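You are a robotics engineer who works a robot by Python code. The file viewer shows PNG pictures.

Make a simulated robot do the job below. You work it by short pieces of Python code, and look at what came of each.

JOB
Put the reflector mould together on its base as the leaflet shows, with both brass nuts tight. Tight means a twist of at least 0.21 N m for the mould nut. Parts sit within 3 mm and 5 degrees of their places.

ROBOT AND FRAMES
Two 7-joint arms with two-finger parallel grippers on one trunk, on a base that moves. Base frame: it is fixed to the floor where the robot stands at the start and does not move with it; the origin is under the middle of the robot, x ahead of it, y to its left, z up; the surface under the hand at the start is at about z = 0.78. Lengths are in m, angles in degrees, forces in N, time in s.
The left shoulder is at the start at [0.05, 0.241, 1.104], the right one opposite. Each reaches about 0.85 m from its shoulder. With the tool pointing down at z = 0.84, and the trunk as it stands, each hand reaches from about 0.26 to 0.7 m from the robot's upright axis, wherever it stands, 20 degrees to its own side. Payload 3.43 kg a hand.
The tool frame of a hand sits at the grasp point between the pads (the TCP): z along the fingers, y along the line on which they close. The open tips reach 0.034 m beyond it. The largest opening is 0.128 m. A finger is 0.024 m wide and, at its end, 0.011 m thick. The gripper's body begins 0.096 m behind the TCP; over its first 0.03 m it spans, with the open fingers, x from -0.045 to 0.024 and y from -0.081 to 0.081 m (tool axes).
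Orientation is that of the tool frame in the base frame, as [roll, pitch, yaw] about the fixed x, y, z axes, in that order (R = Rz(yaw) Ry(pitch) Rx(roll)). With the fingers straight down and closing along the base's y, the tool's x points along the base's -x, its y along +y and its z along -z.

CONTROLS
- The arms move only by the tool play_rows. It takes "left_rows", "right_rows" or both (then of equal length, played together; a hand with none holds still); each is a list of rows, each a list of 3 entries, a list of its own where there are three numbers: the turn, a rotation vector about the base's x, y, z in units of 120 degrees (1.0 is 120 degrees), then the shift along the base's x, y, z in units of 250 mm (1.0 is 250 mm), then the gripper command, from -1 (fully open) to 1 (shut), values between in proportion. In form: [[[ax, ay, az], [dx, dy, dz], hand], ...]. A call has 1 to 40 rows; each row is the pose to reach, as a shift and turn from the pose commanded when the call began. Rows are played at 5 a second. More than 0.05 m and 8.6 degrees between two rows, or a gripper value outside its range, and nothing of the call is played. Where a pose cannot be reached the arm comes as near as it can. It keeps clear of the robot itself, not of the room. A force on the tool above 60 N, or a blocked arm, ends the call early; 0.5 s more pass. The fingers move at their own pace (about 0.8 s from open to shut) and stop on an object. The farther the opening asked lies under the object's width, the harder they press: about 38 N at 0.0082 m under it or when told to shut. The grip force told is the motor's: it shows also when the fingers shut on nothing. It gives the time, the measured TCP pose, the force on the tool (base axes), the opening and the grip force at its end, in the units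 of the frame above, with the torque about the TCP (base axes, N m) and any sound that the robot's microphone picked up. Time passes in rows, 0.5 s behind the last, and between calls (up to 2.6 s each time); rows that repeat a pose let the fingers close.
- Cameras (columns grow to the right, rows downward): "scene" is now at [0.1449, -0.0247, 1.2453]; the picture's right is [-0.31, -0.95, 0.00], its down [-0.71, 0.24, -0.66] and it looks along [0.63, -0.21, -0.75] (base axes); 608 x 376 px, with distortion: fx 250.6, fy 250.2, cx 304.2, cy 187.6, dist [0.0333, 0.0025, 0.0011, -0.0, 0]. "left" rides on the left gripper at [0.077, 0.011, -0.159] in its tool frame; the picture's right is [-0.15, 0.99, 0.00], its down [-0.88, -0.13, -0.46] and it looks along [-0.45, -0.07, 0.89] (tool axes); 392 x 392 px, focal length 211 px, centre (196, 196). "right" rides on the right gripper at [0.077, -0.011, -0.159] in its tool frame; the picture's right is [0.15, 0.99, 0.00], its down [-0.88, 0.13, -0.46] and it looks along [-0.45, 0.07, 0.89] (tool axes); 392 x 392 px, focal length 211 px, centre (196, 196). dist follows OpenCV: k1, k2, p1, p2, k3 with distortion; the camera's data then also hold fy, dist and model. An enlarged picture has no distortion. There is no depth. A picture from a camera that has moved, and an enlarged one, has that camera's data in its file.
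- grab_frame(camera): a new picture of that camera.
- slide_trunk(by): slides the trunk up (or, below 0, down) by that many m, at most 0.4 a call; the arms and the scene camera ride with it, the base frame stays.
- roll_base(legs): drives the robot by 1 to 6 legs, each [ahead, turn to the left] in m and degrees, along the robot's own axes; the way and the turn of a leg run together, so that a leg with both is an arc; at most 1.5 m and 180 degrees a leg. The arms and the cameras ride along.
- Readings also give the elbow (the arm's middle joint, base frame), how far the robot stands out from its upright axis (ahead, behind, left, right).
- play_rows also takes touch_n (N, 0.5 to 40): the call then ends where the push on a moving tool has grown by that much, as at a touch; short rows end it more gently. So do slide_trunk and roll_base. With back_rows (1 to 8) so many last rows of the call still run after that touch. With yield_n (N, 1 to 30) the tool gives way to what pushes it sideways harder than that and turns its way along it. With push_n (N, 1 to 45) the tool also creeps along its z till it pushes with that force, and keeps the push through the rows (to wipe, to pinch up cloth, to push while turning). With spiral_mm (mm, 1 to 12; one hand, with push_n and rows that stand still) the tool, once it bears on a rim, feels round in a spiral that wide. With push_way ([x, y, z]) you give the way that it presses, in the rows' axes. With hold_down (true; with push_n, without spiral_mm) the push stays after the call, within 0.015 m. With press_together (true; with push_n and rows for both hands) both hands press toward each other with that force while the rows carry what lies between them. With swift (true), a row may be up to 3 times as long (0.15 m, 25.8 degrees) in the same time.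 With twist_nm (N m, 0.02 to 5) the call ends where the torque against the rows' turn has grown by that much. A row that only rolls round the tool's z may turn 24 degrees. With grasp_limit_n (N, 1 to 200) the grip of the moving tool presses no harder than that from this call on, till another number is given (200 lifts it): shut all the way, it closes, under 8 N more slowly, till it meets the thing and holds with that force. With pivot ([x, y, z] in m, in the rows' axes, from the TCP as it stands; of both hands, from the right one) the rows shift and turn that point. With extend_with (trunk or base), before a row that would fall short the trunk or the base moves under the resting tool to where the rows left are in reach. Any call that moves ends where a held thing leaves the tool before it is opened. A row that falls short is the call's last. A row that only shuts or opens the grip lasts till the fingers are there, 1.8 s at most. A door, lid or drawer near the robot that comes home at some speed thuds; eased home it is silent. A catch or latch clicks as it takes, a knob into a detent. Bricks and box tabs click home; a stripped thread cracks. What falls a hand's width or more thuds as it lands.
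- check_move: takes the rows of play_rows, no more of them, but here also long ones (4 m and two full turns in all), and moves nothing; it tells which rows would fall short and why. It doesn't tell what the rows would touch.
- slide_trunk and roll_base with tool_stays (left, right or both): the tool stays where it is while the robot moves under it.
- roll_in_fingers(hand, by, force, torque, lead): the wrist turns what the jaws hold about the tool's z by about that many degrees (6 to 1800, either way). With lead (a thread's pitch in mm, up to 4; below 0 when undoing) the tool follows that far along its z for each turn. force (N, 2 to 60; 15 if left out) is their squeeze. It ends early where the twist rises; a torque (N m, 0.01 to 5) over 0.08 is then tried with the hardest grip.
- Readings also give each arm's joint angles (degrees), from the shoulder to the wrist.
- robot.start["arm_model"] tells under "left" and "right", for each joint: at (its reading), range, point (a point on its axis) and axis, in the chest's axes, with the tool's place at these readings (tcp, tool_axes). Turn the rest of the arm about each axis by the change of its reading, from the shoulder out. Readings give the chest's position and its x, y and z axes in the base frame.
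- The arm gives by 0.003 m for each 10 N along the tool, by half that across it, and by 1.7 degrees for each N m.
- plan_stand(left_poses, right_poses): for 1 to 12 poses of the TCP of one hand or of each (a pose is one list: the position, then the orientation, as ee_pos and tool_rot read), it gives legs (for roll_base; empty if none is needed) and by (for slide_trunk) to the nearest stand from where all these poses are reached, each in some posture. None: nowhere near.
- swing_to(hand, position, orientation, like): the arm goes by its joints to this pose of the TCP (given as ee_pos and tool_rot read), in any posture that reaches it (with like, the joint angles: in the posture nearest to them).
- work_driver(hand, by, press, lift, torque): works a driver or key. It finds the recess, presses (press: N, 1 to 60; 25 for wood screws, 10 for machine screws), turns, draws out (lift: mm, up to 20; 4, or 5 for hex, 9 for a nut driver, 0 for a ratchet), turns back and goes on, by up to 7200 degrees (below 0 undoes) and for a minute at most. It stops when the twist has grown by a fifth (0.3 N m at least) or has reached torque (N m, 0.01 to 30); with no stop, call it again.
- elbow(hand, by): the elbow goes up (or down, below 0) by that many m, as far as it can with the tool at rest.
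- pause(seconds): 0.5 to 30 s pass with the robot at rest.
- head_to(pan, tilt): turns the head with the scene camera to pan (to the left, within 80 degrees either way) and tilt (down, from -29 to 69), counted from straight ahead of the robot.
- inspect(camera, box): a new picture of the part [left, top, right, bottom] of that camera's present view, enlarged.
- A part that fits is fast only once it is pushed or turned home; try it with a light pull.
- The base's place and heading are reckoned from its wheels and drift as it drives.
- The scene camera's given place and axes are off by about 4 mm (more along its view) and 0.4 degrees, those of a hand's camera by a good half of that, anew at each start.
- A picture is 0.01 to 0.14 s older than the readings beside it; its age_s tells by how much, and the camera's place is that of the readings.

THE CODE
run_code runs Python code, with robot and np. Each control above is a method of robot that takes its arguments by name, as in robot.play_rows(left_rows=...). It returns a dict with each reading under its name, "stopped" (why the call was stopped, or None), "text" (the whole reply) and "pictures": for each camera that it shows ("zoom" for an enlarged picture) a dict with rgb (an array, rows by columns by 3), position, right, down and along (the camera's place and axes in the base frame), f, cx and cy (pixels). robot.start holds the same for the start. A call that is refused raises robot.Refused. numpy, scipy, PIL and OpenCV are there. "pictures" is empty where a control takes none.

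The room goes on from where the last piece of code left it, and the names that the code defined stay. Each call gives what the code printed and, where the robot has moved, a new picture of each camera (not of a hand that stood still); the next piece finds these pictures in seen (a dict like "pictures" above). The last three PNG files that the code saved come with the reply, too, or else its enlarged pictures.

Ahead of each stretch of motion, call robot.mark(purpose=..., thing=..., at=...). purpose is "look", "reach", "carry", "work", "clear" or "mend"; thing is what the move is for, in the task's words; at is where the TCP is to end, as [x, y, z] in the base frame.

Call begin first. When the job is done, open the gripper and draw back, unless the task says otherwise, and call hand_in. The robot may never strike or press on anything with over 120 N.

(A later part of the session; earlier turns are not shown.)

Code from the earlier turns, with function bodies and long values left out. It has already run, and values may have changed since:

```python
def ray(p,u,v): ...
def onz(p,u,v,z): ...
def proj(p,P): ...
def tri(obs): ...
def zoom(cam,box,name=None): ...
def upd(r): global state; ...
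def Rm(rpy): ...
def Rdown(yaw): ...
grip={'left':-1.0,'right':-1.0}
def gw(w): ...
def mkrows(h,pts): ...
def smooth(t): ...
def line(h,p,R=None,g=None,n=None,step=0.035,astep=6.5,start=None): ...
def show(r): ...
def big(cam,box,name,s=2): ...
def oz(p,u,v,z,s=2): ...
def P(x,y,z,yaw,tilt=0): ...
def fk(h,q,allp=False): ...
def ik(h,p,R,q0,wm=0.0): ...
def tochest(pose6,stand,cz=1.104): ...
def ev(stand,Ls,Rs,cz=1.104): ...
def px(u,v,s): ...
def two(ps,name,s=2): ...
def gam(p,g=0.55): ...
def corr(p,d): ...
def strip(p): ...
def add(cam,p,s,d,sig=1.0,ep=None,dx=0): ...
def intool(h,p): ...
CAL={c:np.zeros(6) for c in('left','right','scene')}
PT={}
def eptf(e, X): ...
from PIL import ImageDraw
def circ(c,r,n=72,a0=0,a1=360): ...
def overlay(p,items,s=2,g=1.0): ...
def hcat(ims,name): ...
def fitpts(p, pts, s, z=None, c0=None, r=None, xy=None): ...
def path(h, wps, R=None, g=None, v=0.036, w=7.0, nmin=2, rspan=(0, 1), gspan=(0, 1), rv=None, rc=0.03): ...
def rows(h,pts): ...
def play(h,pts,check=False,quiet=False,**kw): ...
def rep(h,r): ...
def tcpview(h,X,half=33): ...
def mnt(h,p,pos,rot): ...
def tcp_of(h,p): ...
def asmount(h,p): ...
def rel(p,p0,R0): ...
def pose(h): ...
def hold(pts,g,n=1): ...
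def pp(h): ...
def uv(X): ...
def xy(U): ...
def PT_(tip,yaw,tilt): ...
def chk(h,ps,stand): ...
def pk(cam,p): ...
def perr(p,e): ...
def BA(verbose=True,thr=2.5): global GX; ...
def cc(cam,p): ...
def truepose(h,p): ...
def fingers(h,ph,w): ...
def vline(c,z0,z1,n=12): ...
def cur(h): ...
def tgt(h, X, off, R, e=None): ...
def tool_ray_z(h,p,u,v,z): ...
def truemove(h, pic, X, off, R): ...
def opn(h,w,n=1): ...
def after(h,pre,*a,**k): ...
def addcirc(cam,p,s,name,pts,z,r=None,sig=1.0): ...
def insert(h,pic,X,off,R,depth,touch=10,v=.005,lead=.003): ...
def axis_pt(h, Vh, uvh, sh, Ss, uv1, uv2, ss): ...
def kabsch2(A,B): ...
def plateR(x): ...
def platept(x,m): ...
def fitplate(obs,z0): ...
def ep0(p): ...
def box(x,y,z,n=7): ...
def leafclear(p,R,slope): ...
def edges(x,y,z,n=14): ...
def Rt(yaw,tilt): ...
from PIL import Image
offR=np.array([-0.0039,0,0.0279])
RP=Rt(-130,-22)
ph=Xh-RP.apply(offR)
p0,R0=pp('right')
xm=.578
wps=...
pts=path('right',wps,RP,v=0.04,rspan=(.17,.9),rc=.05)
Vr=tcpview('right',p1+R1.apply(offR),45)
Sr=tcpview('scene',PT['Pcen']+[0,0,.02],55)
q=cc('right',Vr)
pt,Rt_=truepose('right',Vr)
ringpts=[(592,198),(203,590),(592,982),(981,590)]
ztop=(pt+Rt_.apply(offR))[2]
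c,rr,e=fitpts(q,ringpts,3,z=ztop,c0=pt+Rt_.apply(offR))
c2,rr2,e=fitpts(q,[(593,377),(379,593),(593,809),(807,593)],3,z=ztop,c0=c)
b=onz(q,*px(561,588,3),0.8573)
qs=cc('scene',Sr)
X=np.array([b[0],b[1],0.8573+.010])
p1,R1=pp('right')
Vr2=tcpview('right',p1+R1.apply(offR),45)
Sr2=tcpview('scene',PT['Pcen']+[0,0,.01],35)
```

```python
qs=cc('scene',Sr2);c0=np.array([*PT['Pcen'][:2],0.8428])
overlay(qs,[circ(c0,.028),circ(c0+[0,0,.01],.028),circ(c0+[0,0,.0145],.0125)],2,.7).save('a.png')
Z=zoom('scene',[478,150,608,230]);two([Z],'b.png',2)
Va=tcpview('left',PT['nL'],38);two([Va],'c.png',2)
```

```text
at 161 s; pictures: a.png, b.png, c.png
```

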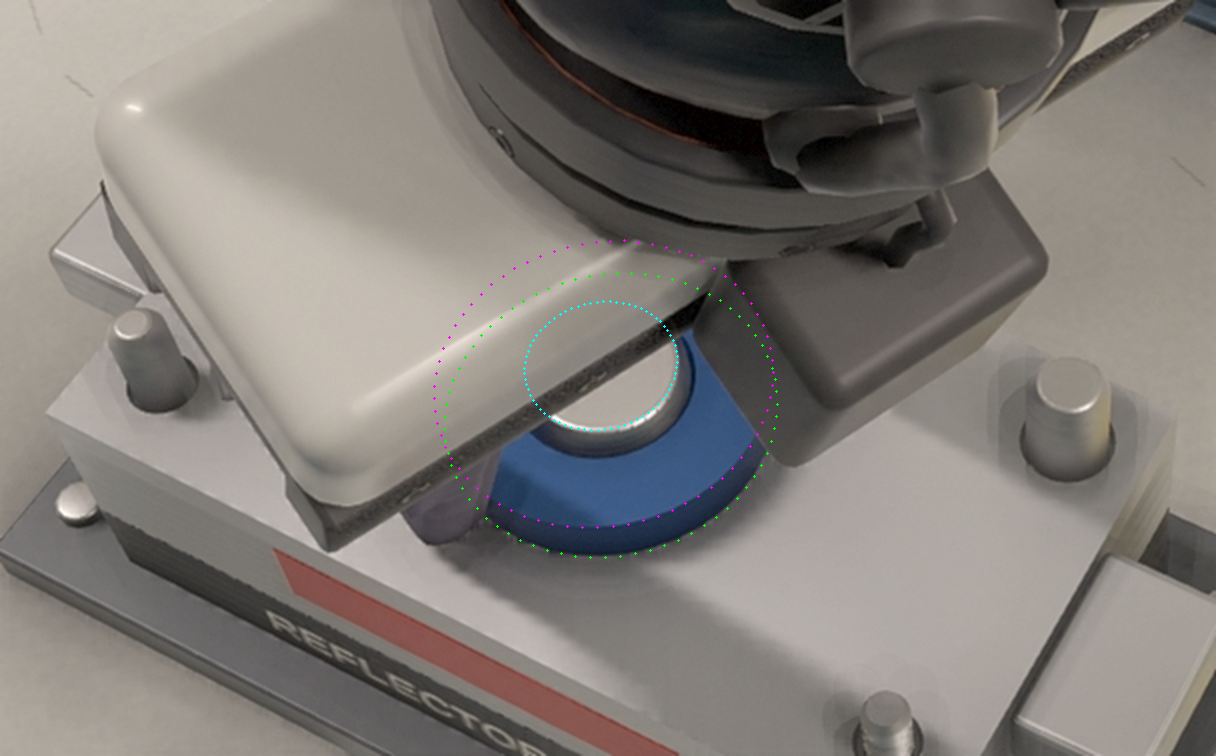

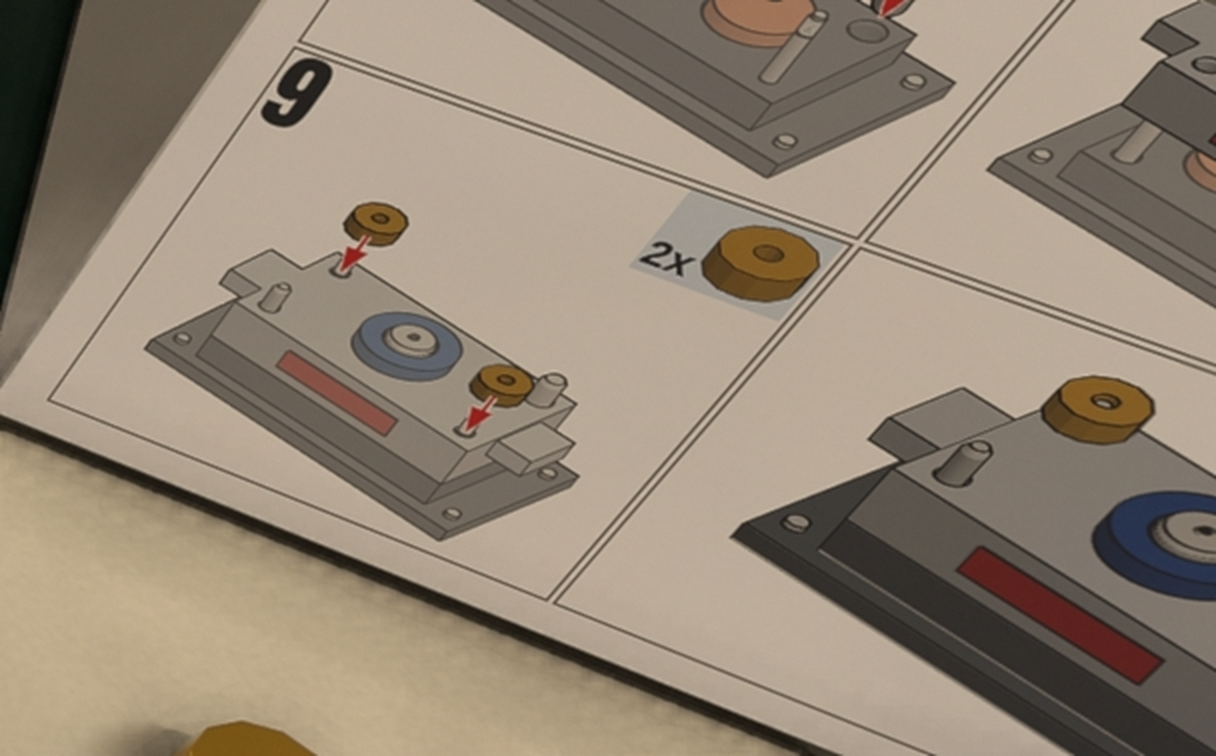

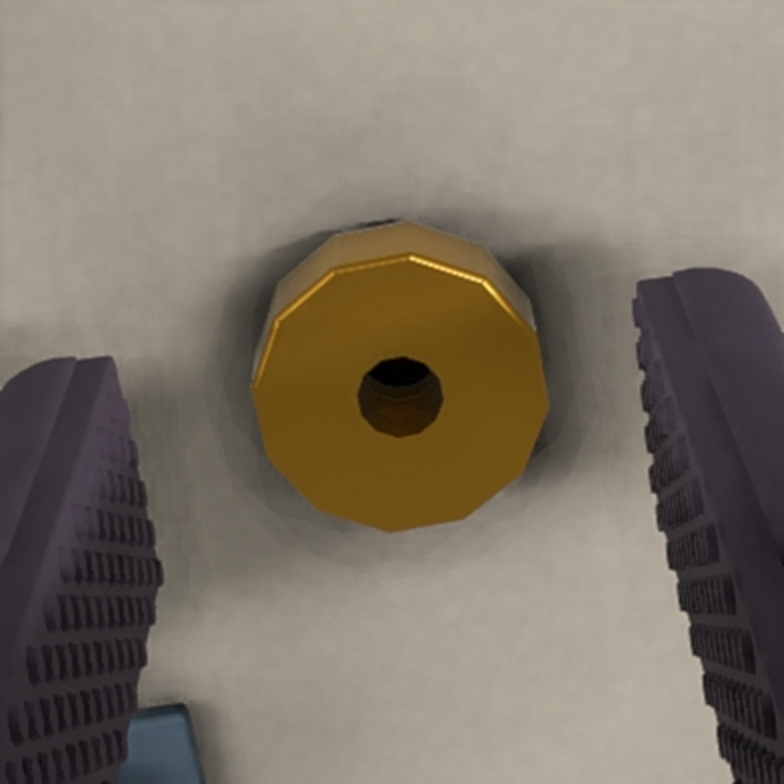

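```python
q=cc('left',Va)
cs=[(410,256),(487,279),(535,333),(549,404),(524,473),(466,518),(390,532),(316,511),(266,457),(252,386),(277,319),(335,268)]
def poly(q,cs,s,z):
    P=np.array([onz(q,*px(u,v,s),z) for u,v in cs]);c=P.mean(0);D=P-c
    a=np.arctan2(D[:,1],D[:,0]);ang=np.degrees(np.angle(np.exp(12j*a).sum()))/12
    return c,np.linalg.norm(D,axis=1),ang
cL,rr,ang=poly(q,cs,2,0.7945);print(cL,np.round(rr,4),'corner angle',ang,'flats yaw',(ang+15)%30-30)
print('hole',onz(q,*px(400,396,2),.7945), truepose('left',Va)[0],pose('left')[0])
def play2(L,Rr,check=True,**kw):
    n=max(len(L),len(Rr));L=L+[L[-1]]*(n-len(L));Rr=Rr+[Rr[-1]]*(n-len(Rr))
    a=dict(left_rows=rows('left',L),right_rows=rows('right',Rr))
    if check:
        t=robot.check_move(**a)['text']
        if not t.startswith('every row'): print('CHECK:',t);raise RuntimeError('not in reach')
    r=upd(robot.play_rows(**a,**kw));grip['left']=L[-1][2];grip['right']=Rr[-1][2];rep('left',r);rep('right',r);return r
p0,R0=pp('right')
hM=np.array([*PT['nM'][:2],0.842])
ptsR=after('right',opn('right',.072,1),[p0+[-.003,-.004,.05],[0.575,-0.10,0.945],[hM[0],hM[1]+.01,0.935],hM],Rdown(-16),gw(.048),rspan=(.08,.85),gspan=(.2,.7),rc=.045)
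print(len(ptsR),robot.check_move(right_rows=rows('right',ptsR))['text'])
for p,R,g in ptsR: print(np.round(p,3),np.round(R.as_euler('xyz',degrees=True)),round(leafclear(p,R,.53),3),round(g,2))
```

```text
[0.7224 0.2583 0.7945] [0.0146 0.0148 0.0148 0.0149 0.0151 0.0149 0.0149 0.0151 0.0151 0.0149 0.0147 0.0148] corner angle 1.7441383479027917 flats yaw -13.25586165209721
hole [0.7223 0.2582 0.7945] [0.7215 0.2573 0.8395] [0.7215 0.2573 0.8395]
right TCP [0.5468 0.1306 0.8802] [179.9352 -22.3553  50.4343]
28 every row is in reach
[0.547 0.131 0.88 ] [180. -22.  50.] 0.211 -0.12
[0.547 0.13  0.883] [180. -22.  50.] 0.211 -0.12
[0.546 0.13  0.89 ] [180. -22.  50.] 0.214 -0.12
[0.546 0.129 0.901] [180. -22.  50.] 0.219 -0.12
[0.545 0.126 0.917] [180. -22.  50.] 0.226 -0.12
[0.546 0.11  0.93 ] [179. -22.  55.] 0.228 -0.12
[0.549 0.085 0.933] [178. -21.  62.] 0.221 -0.12
[0.553 0.06  0.935] [177. -20.  69.] 0.212 -0.12
[0.556 0.035 0.936] [176. -18.  76.] 0.203 -0.09
[0.56  0.01  0.938] [175. -17.  83.] 0.195 -0.06
[ 0.563 -0.015  0.939] [174. -15.  90.] 0.187 -0.02
[ 0.567 -0.041  0.941] [174. -14.  97.] 0.18 0.01
[ 0.57  -0.066  0.943] [174. -12. 103.] 0.174 0.05
[ 0.574 -0.091  0.944] [174. -11. 110.] 0.167 0.08
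[ 0.577 -0.116  0.944] [174.  -9. 117.] 0.161 0.12
[ 0.581 -0.141  0.943] [174.  -8. 124.] 0.154 0.15
[ 0.584 -0.167  0.942] [175.  -6. 130.] 0.148 0.19
[ 0.588 -0.192  0.94 ] [176.  -5. 137.] 0.142 0.22
[ 0.591 -0.217  0.939] [176.  -3. 143.] 0.136 0.25
[ 0.595 -0.242  0.938] [177.  -2. 150.] 0.13 0.25
[ 0.598 -0.267  0.935] [179.  -1. 157.] 0.124 0.25
[ 0.601 -0.289  0.923] [180.  -0. 164.] 0.115 0.25
[ 0.602 -0.3    0.901] [180.   0. 164.] 0.101 0.25
[ 0.602 -0.303  0.88 ] [180.   0. 164.] 0.09 0.25
[ 0.602 -0.305  0.863] [180.   0. 164.] 0.082 0.25
[ 0.602 -0.306  0.851] [180.   0. 164.] 0.076 0.25
[ 0.602 -0.307  0.844] [180.   0. 164.] 0.073 0.25
[ 0.602 -0.307  0.842] [180.   0. 164.] 0.072 0.25
at 161 s; pictures: scene
```

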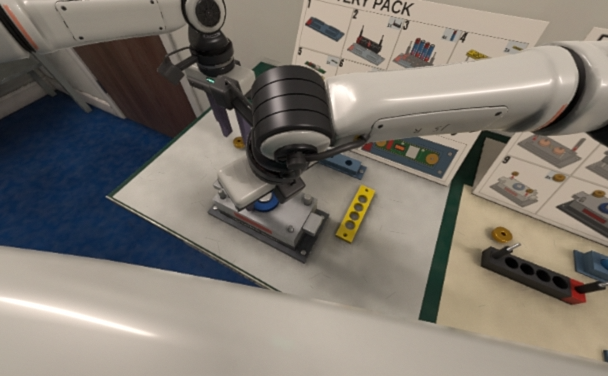

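```python
gL=cL+[0,0,.0235];RL=Rdown(-13.2)
pl,Rl=pose('left')
ptsL=[(pl,Rl,grip['left'])]+path('left',[gL],RL,v=.005,rspan=(0,.5))
ptsL=hold(ptsL,grip['left'],1);ptsL=hold(ptsL,1.0,1)
robot.mark(purpose='reach',thing='brass nuts',at=[float(a) for a in hM])
r=play2(ptsL,ptsR)
pl,Rl=pp('left');pr,Rr=pp('right')
VL=tcpview('left',pl+Rl.apply([0,0,.0235]),38);VM=tcpview('right',PT['nM'],38)
two([VL,VM],'a.png',2)
S3=tcpview('scene',PT['Pcen']+[0,0,.01],45);two([S3],'b.png',2)
```

```text
t 168.0 left [0.7242, 0.2591, 0.8188] [-179.8, 0.2, 166.7] F [0.0, -0.5, 0.5] T [-0.02, -0.01, -0.02] w 0.0277 gf 38.0 q [90.9, 40.1, -99.1, 82.9, 91.8, -81.4, 27.5] stop: None
t 168.0 right [0.6039, -0.3085, 0.8382] [179.9, 0.2, 163.7] F [0.3, 0.0, 0.6] T [0.01, 0.0, -0.01] w 0.0479 gf 0.1 q [82.3, 70.5, -85.5, 116.6, -93.7, 88.5, -115.9] stop: None
left TCP [0.7229 0.2588 0.819 ] [-179.9031    0.2705  166.7825]
right TCP [ 0.6042 -0.3078  0.8399] [179.8882   0.2007 163.7254]
at 168 s; pictures: scene, right, left, a.png, b.png
```

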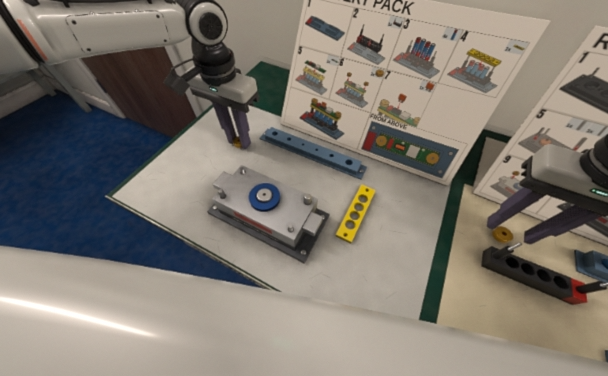

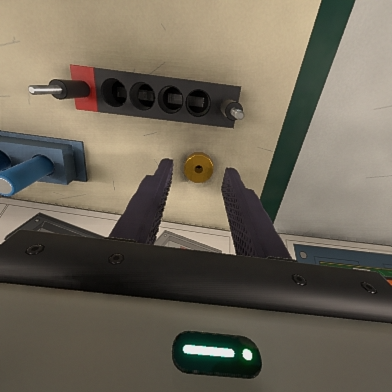

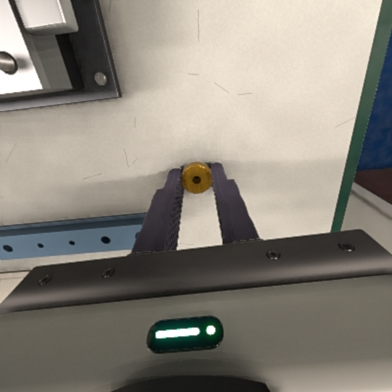

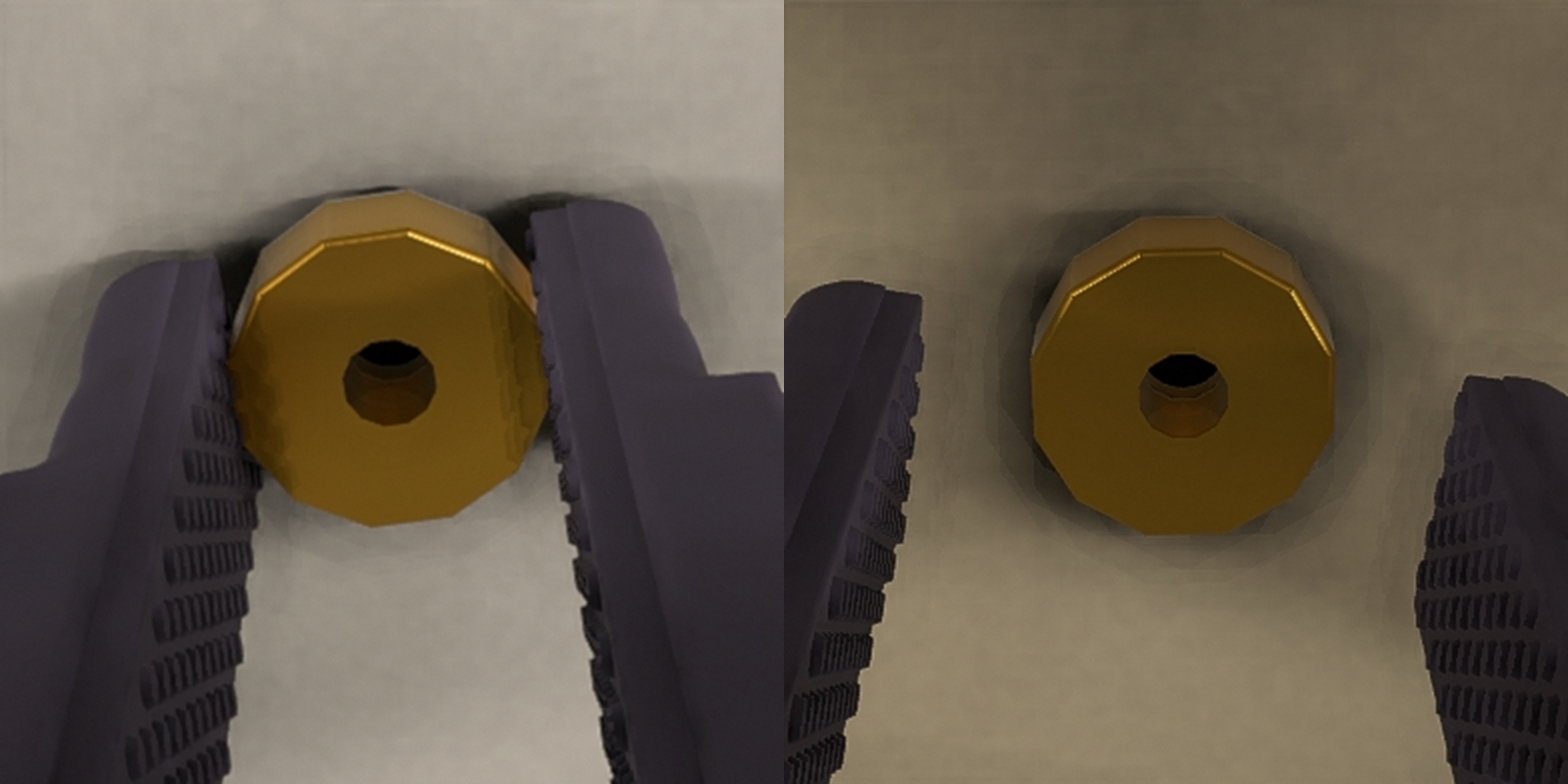

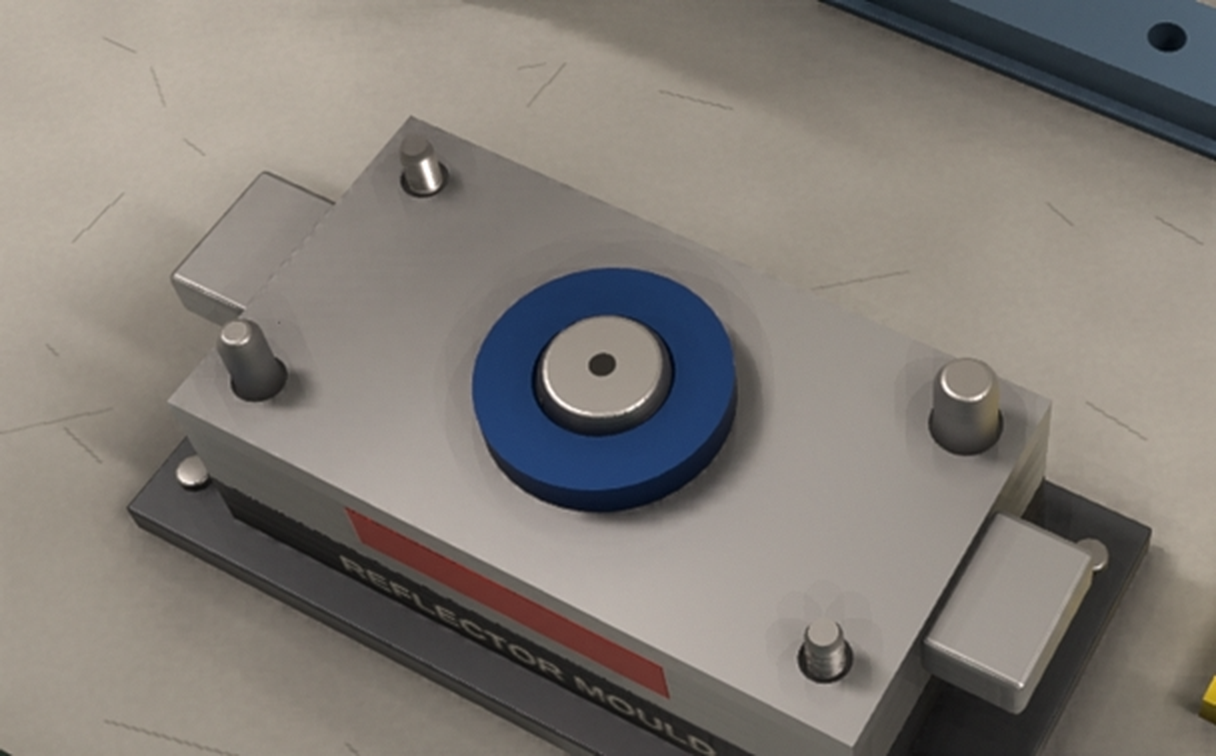

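```python
cs=[(407,231),(491,263),(519,470),(455,517),(374,527),(298,500),(229,365),(259,295),(326,241)]
qm=corr(asmount('left',VL),CAL['left'])
for z in (.0225,.0235,.0245,.0255):
    c,rr,e=fitpts(qm,cs,2,z=z,c0=np.array([0,0,z]));print(z,c,round(rr,5),round(e,5),onz(qm,*px(390,383,2),z))
csM=[(357,252),(438,251),(510,291),(550,354),(551,428),(512,494),(442,534),(360,535),(290,497),(249,431),(248,358),(287,292)]
q=cc('right',VM)
for z in (.793,.7945,.796):
    cM,rr,ang=poly(q,csM,2,z);print(cM,np.round(rr.mean(),5),'corner angle',ang,'flats yaw',(ang+15)%30-30)
W=zoom('right',[60,60,300,300]);two([W],'a.png',3)
SM=tcpview('scene',PT['nM'],25);two([SM],'b.png',2)
```

```text
0.0225 [0.0014 0.0002 0.0225] 0.01457 0.00012 [0.0016 0.0002 0.0225]
0.0235 [0.001  0.0002 0.0235] 0.01465 0.00013 [0.0011 0.0001 0.0235]
0.0245 [0.0006 0.0001 0.0245] 0.01473 0.00013 [0.0007 0.     0.0245]
0.0255 [0.0002 0.     0.0255] 0.01481 0.00013 [ 0.0003 -0.      0.0255]
[ 0.6033 -0.3069  0.793 ] 0.01506 corner angle 8.15936916831774 flats yaw -6.840630831682262
[ 0.6027 -0.3068  0.7945] 0.01494 corner angle 8.15936916831774 flats yaw -6.840630831682262
[ 0.6022 -0.3068  0.796 ] 0.01483 corner angle 8.159369168317747 flats yaw -6.840630831682255
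at 168 s; pictures: a.png, b.png
```

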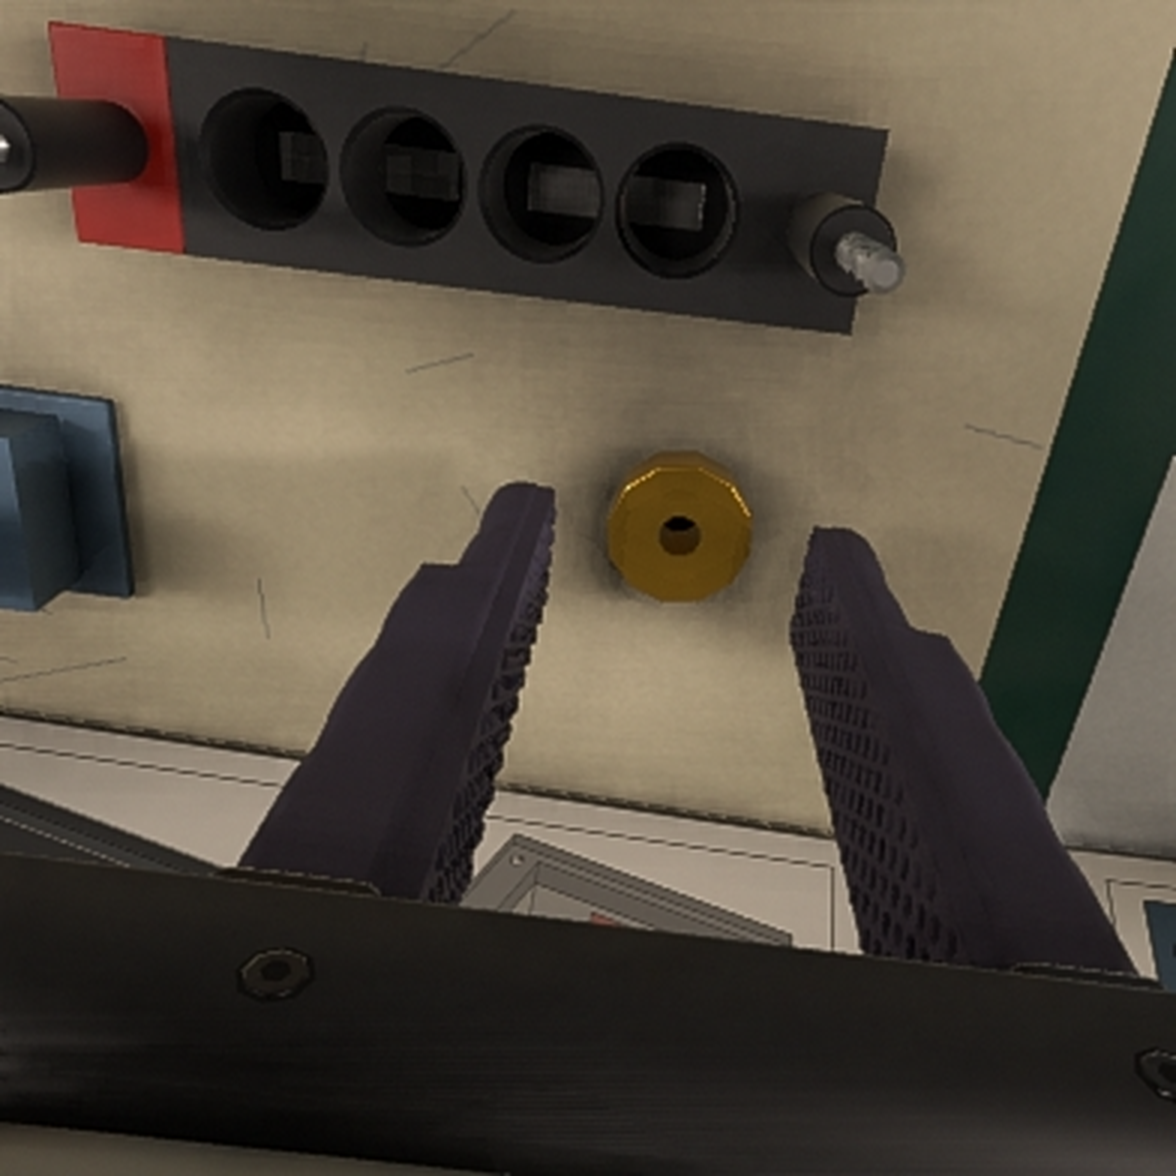

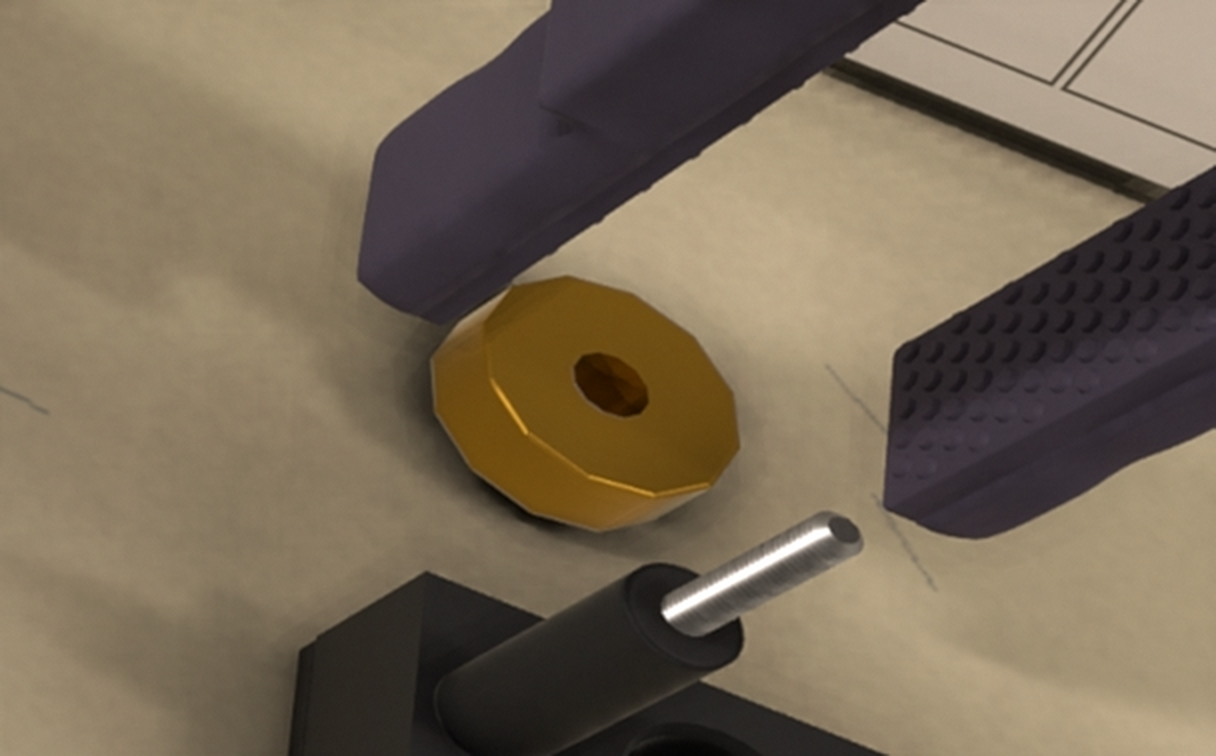

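```python
offL=np.array([0.0004,0.0001,0.025])
cM=np.array([0.6027,-0.3068,0.7945]);gM=cM+[0,0,.024];RM=Rdown(-6.8)
ptsR=path('right',[gM],RM,v=.005,rspan=(0,.5));ptsR=hold(ptsR,grip['right'],1);ptsR=hold(ptsR,1.0,1)
RLs=Rdown(42)
hL=np.array([*PT['sBL'][:2],0.855+.009+.0145])-RLs.apply(offL)
pl,Rl=pose('left')
ptsL=path('left',[pl+[-.004,-.002,.06],[hL[0]+.03,hL[1]+.015,0.93],hL+[0,0,.018],hL],RLs,v=.025,rspan=(.1,.85),rc=.04)
print(len(ptsL),hL)
robot.mark(purpose='carry',thing='brass nut',at=[float(a) for a in hL])
r=play2(ptsL,ptsR)
pl,Rl=pp('left');pr,Rr=pp('right')
VL2=zoom('left',[100,60,300,260]);VM2=tcpview('right',pr+Rr.apply([0,0,.024]),38)
two([VL2],'a.png',3);two([VM2],'c.png',2)
S4=tcpview('scene',PT['sBL']+[0,0,.01],30);two([S4],'b.png',2)
```

```text
14 [0.6002 0.1938 0.9035]
t 171.0 left [0.6009, 0.1939, 0.904] [-179.8, -0.3, -137.9] F [-0.1, 0.8, -0.2] T [-0.01, 0.04, -0.02] w 0.0277 gf 38.3 q [101.3, 45.6, -96.3, 113.8, 98.1, -88.3, 107.9] stop: None
t 171.0 right [0.6012, -0.3073, 0.8176] [-179.9, 0.2, 173.4] F [0.1, -0.2, 2.8] T [-0.03, 0.01, 0.03] w 0.0281 gf 37.7 q [79.3, 70.3, -87.0, 116.3, -96.5, 85.2, -125.3] stop: None
left TCP [0.6019 0.1941 0.9046] [-179.7369   -0.16   -137.7401]
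right TCP [ 0.6009 -0.308   0.8171] [179.9753   0.0699 173.3144]
at 171 s; pictures: scene, right, left, a.png, c.png, b.png
```

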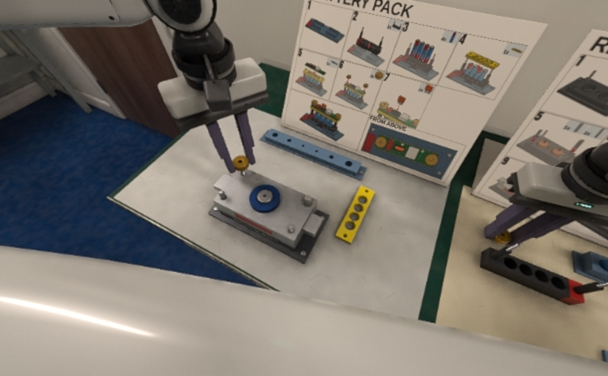

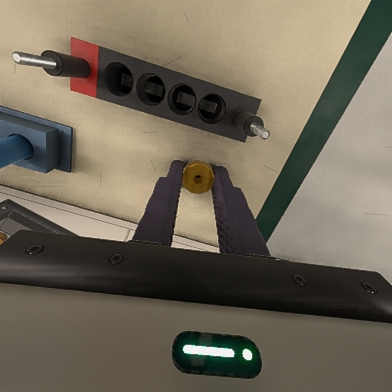

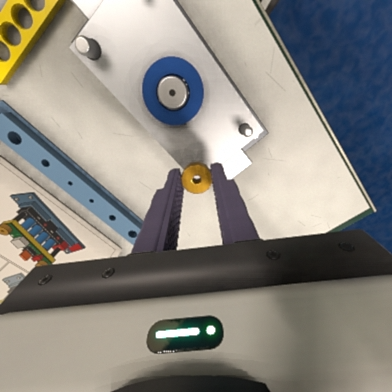

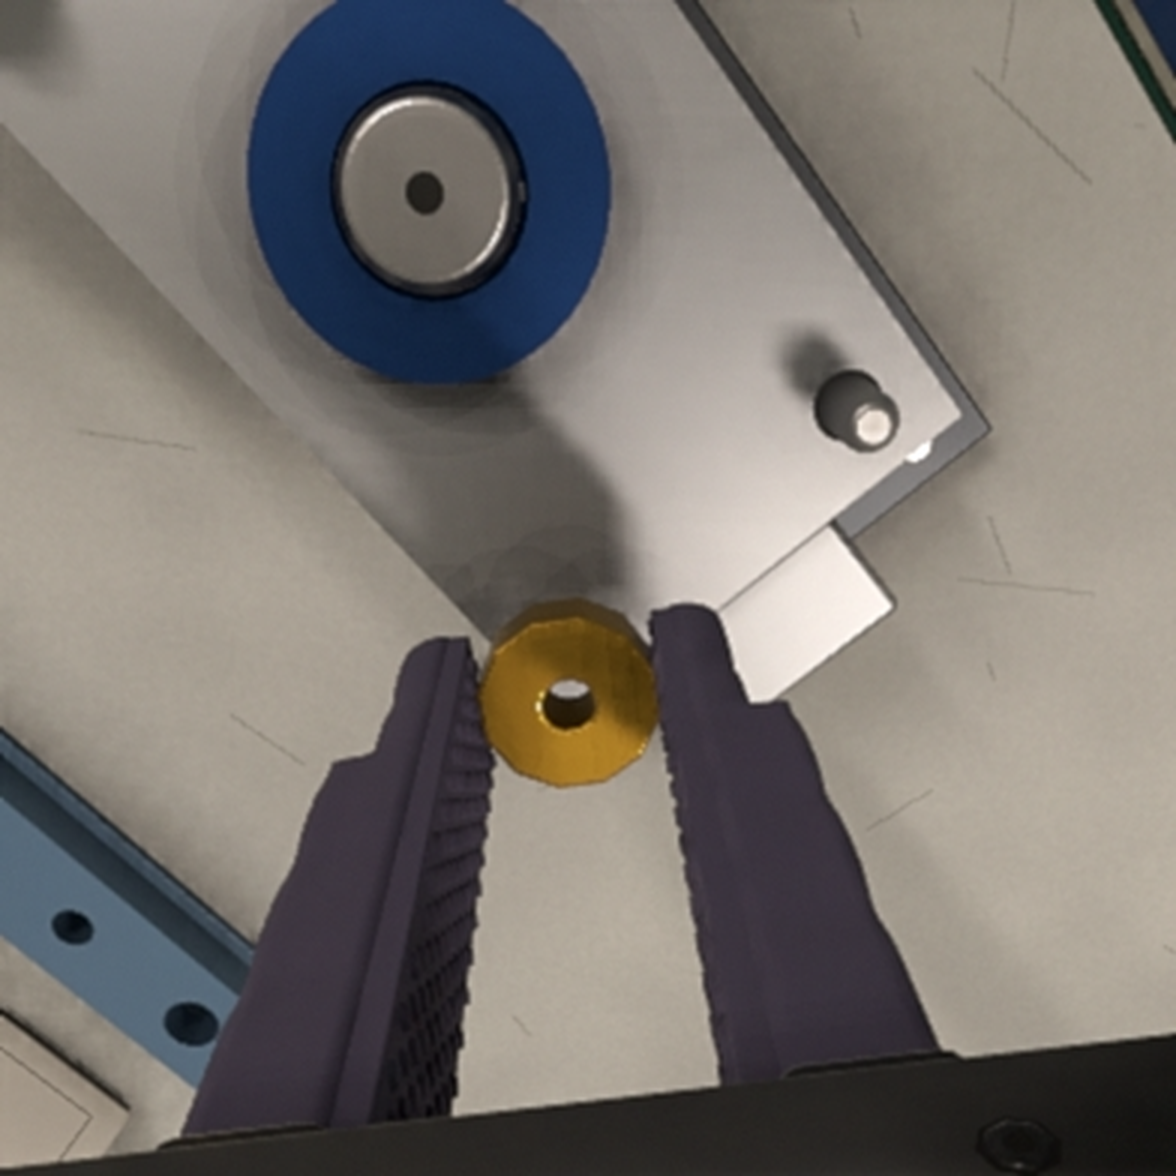

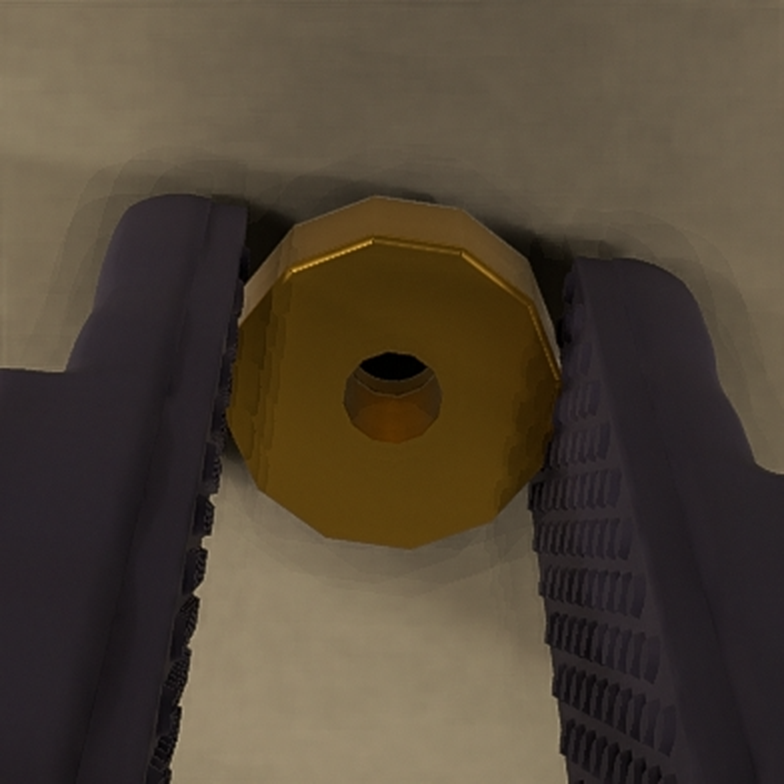

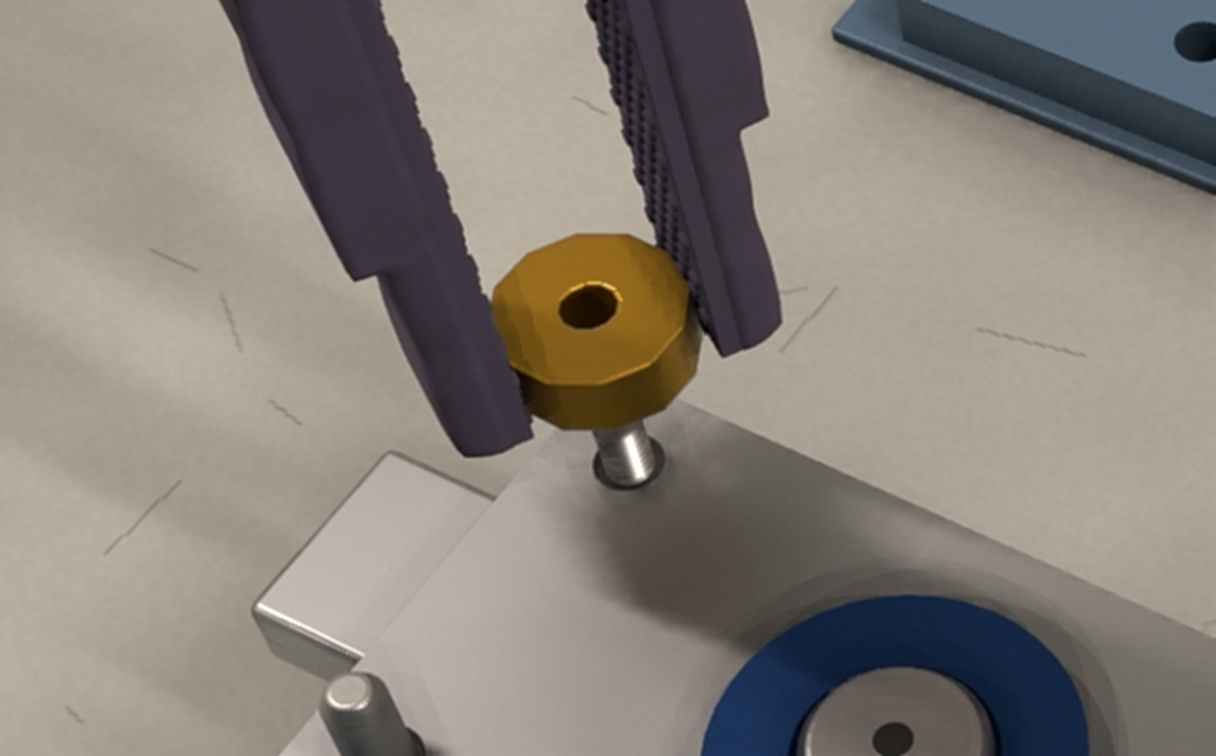

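```python
VL3=zoom('left',[50,0,170,120]);VL4=zoom('left',[0,110,150,260])
def mk(cam,p,names,s,g=1.0):
    im=Image.fromarray(gam(p,g)['rgb']).resize((p['rgb'].shape[1]*s,p['rgb'].shape[0]*s),Image.LANCZOS);d=ImageDraw.Draw(im)
    for n in names:
        u,v=((proj(cc(cam,p),PT[n])+.5)*s-.5)[0];d.ellipse([u-1.5,v-1.5,u+1.5,v+1.5],fill='#0f0')
        if 0<u<im.width and 0<v<im.height: print(n,round(u),round(v))
    return im
names=['gThin2','gThick2','sFR','sBL','hTn','hB1','hB2','hBr','yF','yN','scFR','scBR','scFL','scBL']
hcat([mk('left',VL3,names,2),mk('left',VL4,names,2)],'a.png')
mk('scene',S3,names,2).save('b.png')
```

```text
gThick2 215 289
scBR 233 250
hTn 588 558
hB1 480 470
hB2 368 378
hBr 239 274
gThin2 237 334
gThick2 965 381
sFR 824 632
sBL 414 147
hBr 1167 38
scBR 1091 555
scFL 194 471
scBL 391 232
at 171 s; pictures: a.png, b.png
```

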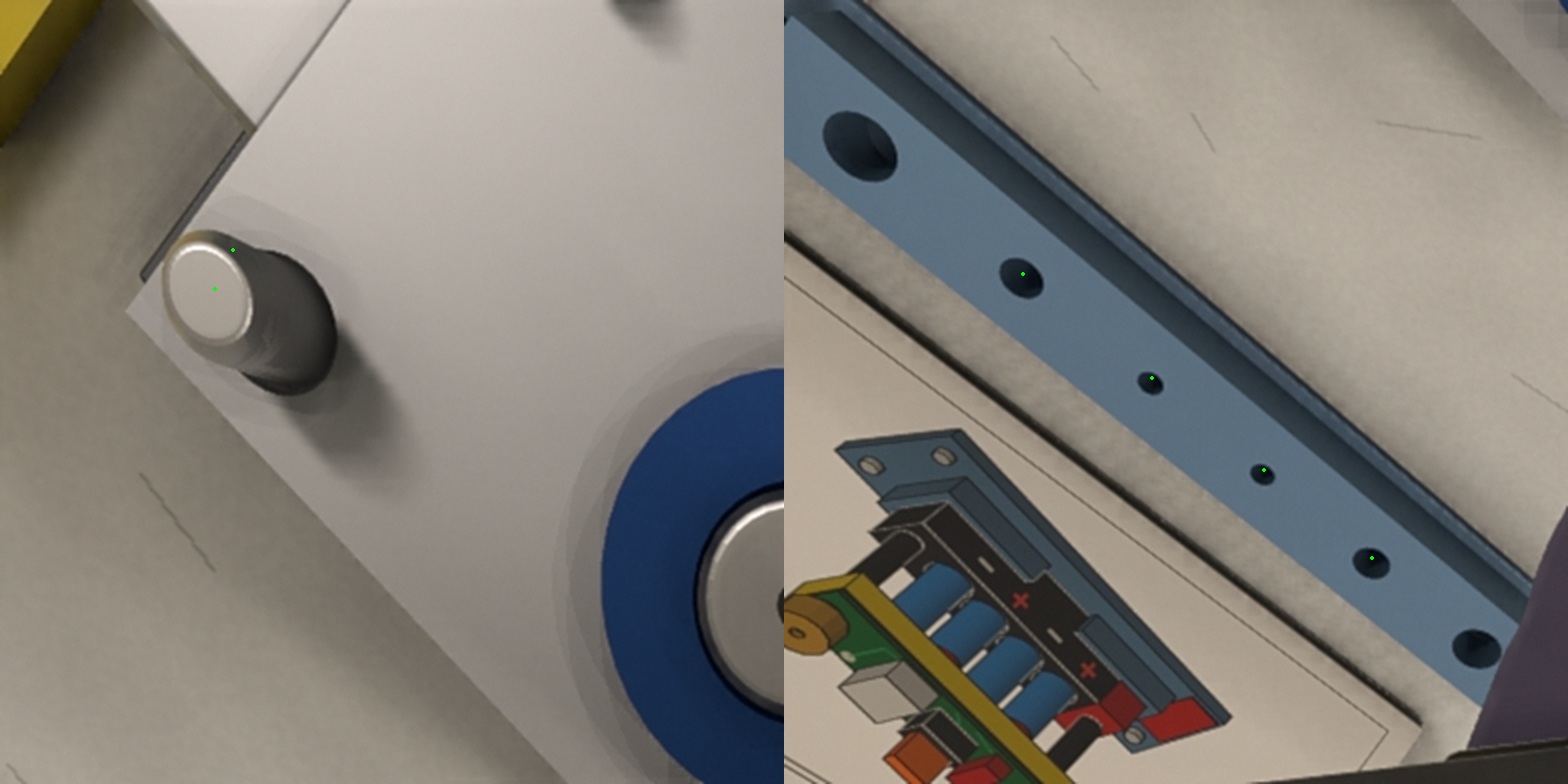

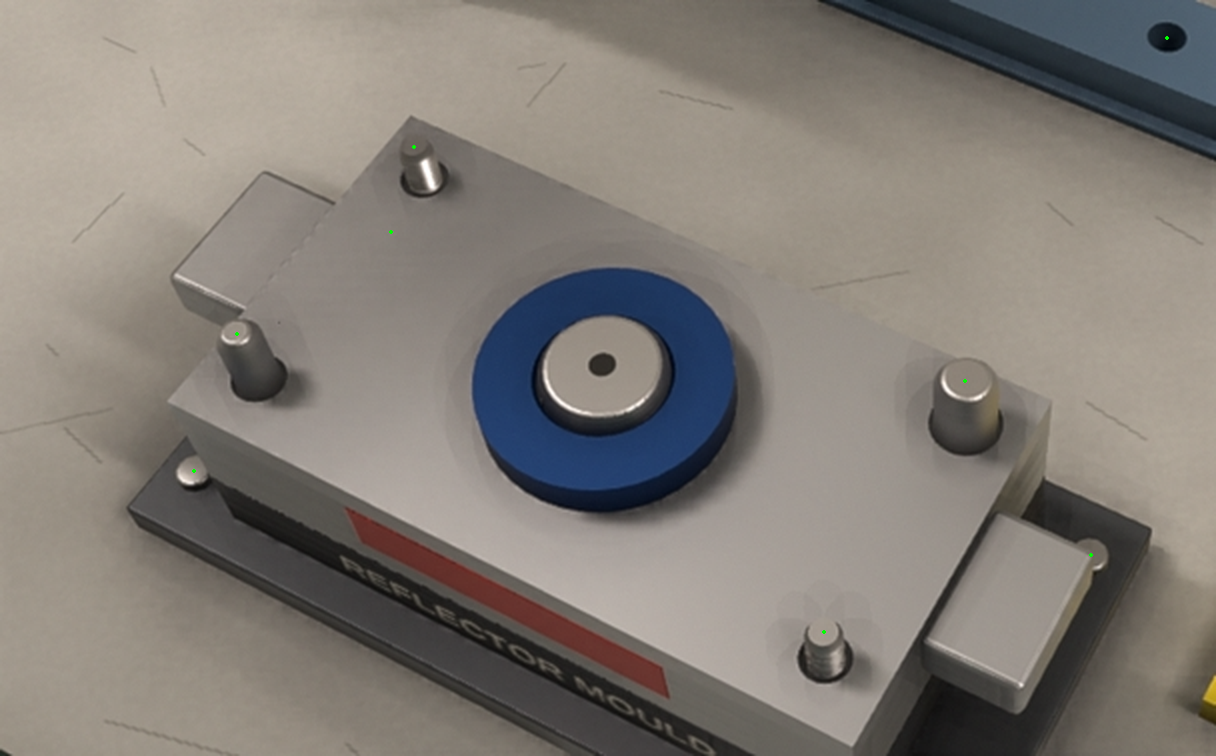

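```python
PT['bush']=np.array([0.5517,0.1342,0.8573]);PT['nutA']=pl+Rl.apply(offL)
PT['gThin3']=PT['gThin2'].copy();PT['gThick3']=PT['gThick2'].copy()
add('scene',S3,2,{'bush':(601.5,364.5),'gThin3':(235.5,332),'gThick3':(967,378),'sFR':(823.5,632),'sBL':(414.5,147.5),'hBr':(1167,37)})
add('scene',S4,2,{'nutA':(590,306),'gThin3':(348,690),'bush':(892,740)})
add('left',VL2,3,{'bush':(425,192),'gThin3':(873,425),'nutA':(569,705)})
add('left',VL3,2,{'gThick3':(208,292)})
add('left',VL4,2,{'hBr':(1021,278),'hB2':(1150.5,383),'hB1':(1262.5,474.5),'hTn':(1371,563)},dx=784)
BA(False)
for n in ('nutA','sBL','bush','gThin3','gThick3','sFR'): print(n,PT[n])
pt,Rt_=truepose('left',VL2);print('true TCP',pt,Rt_.as_euler('xyz',degrees=True),'nut by tool',pt+Rt_.apply(offL),'nut in tool',Rt_.inv().apply(PT['nutA']-pt))
qs=cc('scene',S4)
overlay(qs,[circ(PT['nutA'],.0149),circ(PT['nutA']-[0,0,.012],.0149),circ(PT['sBL']*[1,1,0]+[0,0,.8428],.0052),circ(PT['sBL'],.004)],2).save('a.png')
```

```text
nutA [0.6003 0.1923 0.8807]
sBL [0.5999 0.1936 0.8551]
bush [0.5515 0.134  0.8575]
gThin3 [0.5402 0.2102 0.862 ]
gThick3 [0.5618 0.0578 0.862 ]
sFR [0.5028 0.0739 0.8553]
true TCP [0.6014 0.1937 0.904 ] [-179.7714   -0.2003 -137.7419] nut by tool [0.601  0.1934 0.879 ] nut in tool [ 0.0017 -0.0003  0.0233]
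at 171 s; pictures: a.png
```

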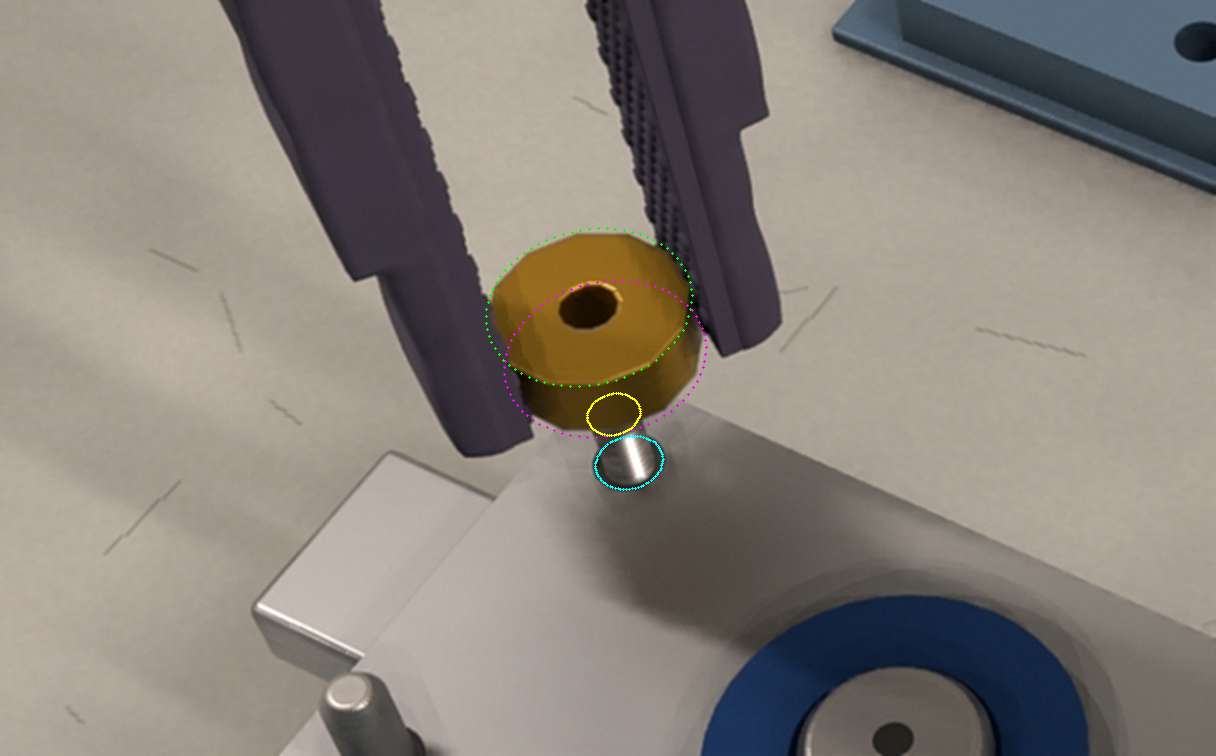

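```python
print('hole in tool',onz(corr(asmount('left',VL2),CAL['left']),*px(569,705,3),.025))
offL=np.array([0.0010,-0.0001,0.0243])
X=np.array([*PT['sBL'][:2],0.855+.0145])
robot.mark(purpose='carry',thing='brass nut',at=[float(a) for a in X-RLs.apply(offL)])
r=insert('left',VL2,X,offL,RLs,depth=.012,touch=5,v=.003,lead=.004)
pl,Rl=pose('left');print('nut top',pl+Rl.apply(offL))
VL5=tcpview('left',pl+Rl.apply(offL),38);S5=tcpview('scene',PT['sBL']+[0,0,.01],30)
two([VL5],'a.png',2)
overlay(cc('scene',S5),[circ(PT['sBL']*[1,1,0]+[0,0,.8428],.0052)],2).save('b.png')
```

```text
hole in tool [ 0.0009 -0.0001  0.025 ]
shift to entry [-0.0008  0.0007 -0.0102]
t 173.4 left [0.6004, 0.1941, 0.8876] [180.0, 0.2, -138.2] F [0.6, -0.4, 0.0] T [0.04, 0.01, -0.03] w 0.0277 gf 37.8 q [99.5, 45.7, -97.2, 114.5, 95.7, -87.0, 108.2] stop: stopped in row 9 (left hand): the force on the tool changed by as much as was asked; the commanded pose now lies on the row's line, as far along as the tool got
   > stopped in row 9 (left hand): the force on the tool changed by as much as was asked; the commanded pose now lies on the row's line, as far along as the tool got
left TCP [0.6005 0.1953 0.8874] [-179.9761    0.2234 -138.0371]
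depth about 0.007081598141391643 side [-0.0006  0.0005]
nut top [0.5999 0.1946 0.8631]
at 173 s; pictures: scene, left, a.png, b.png
```

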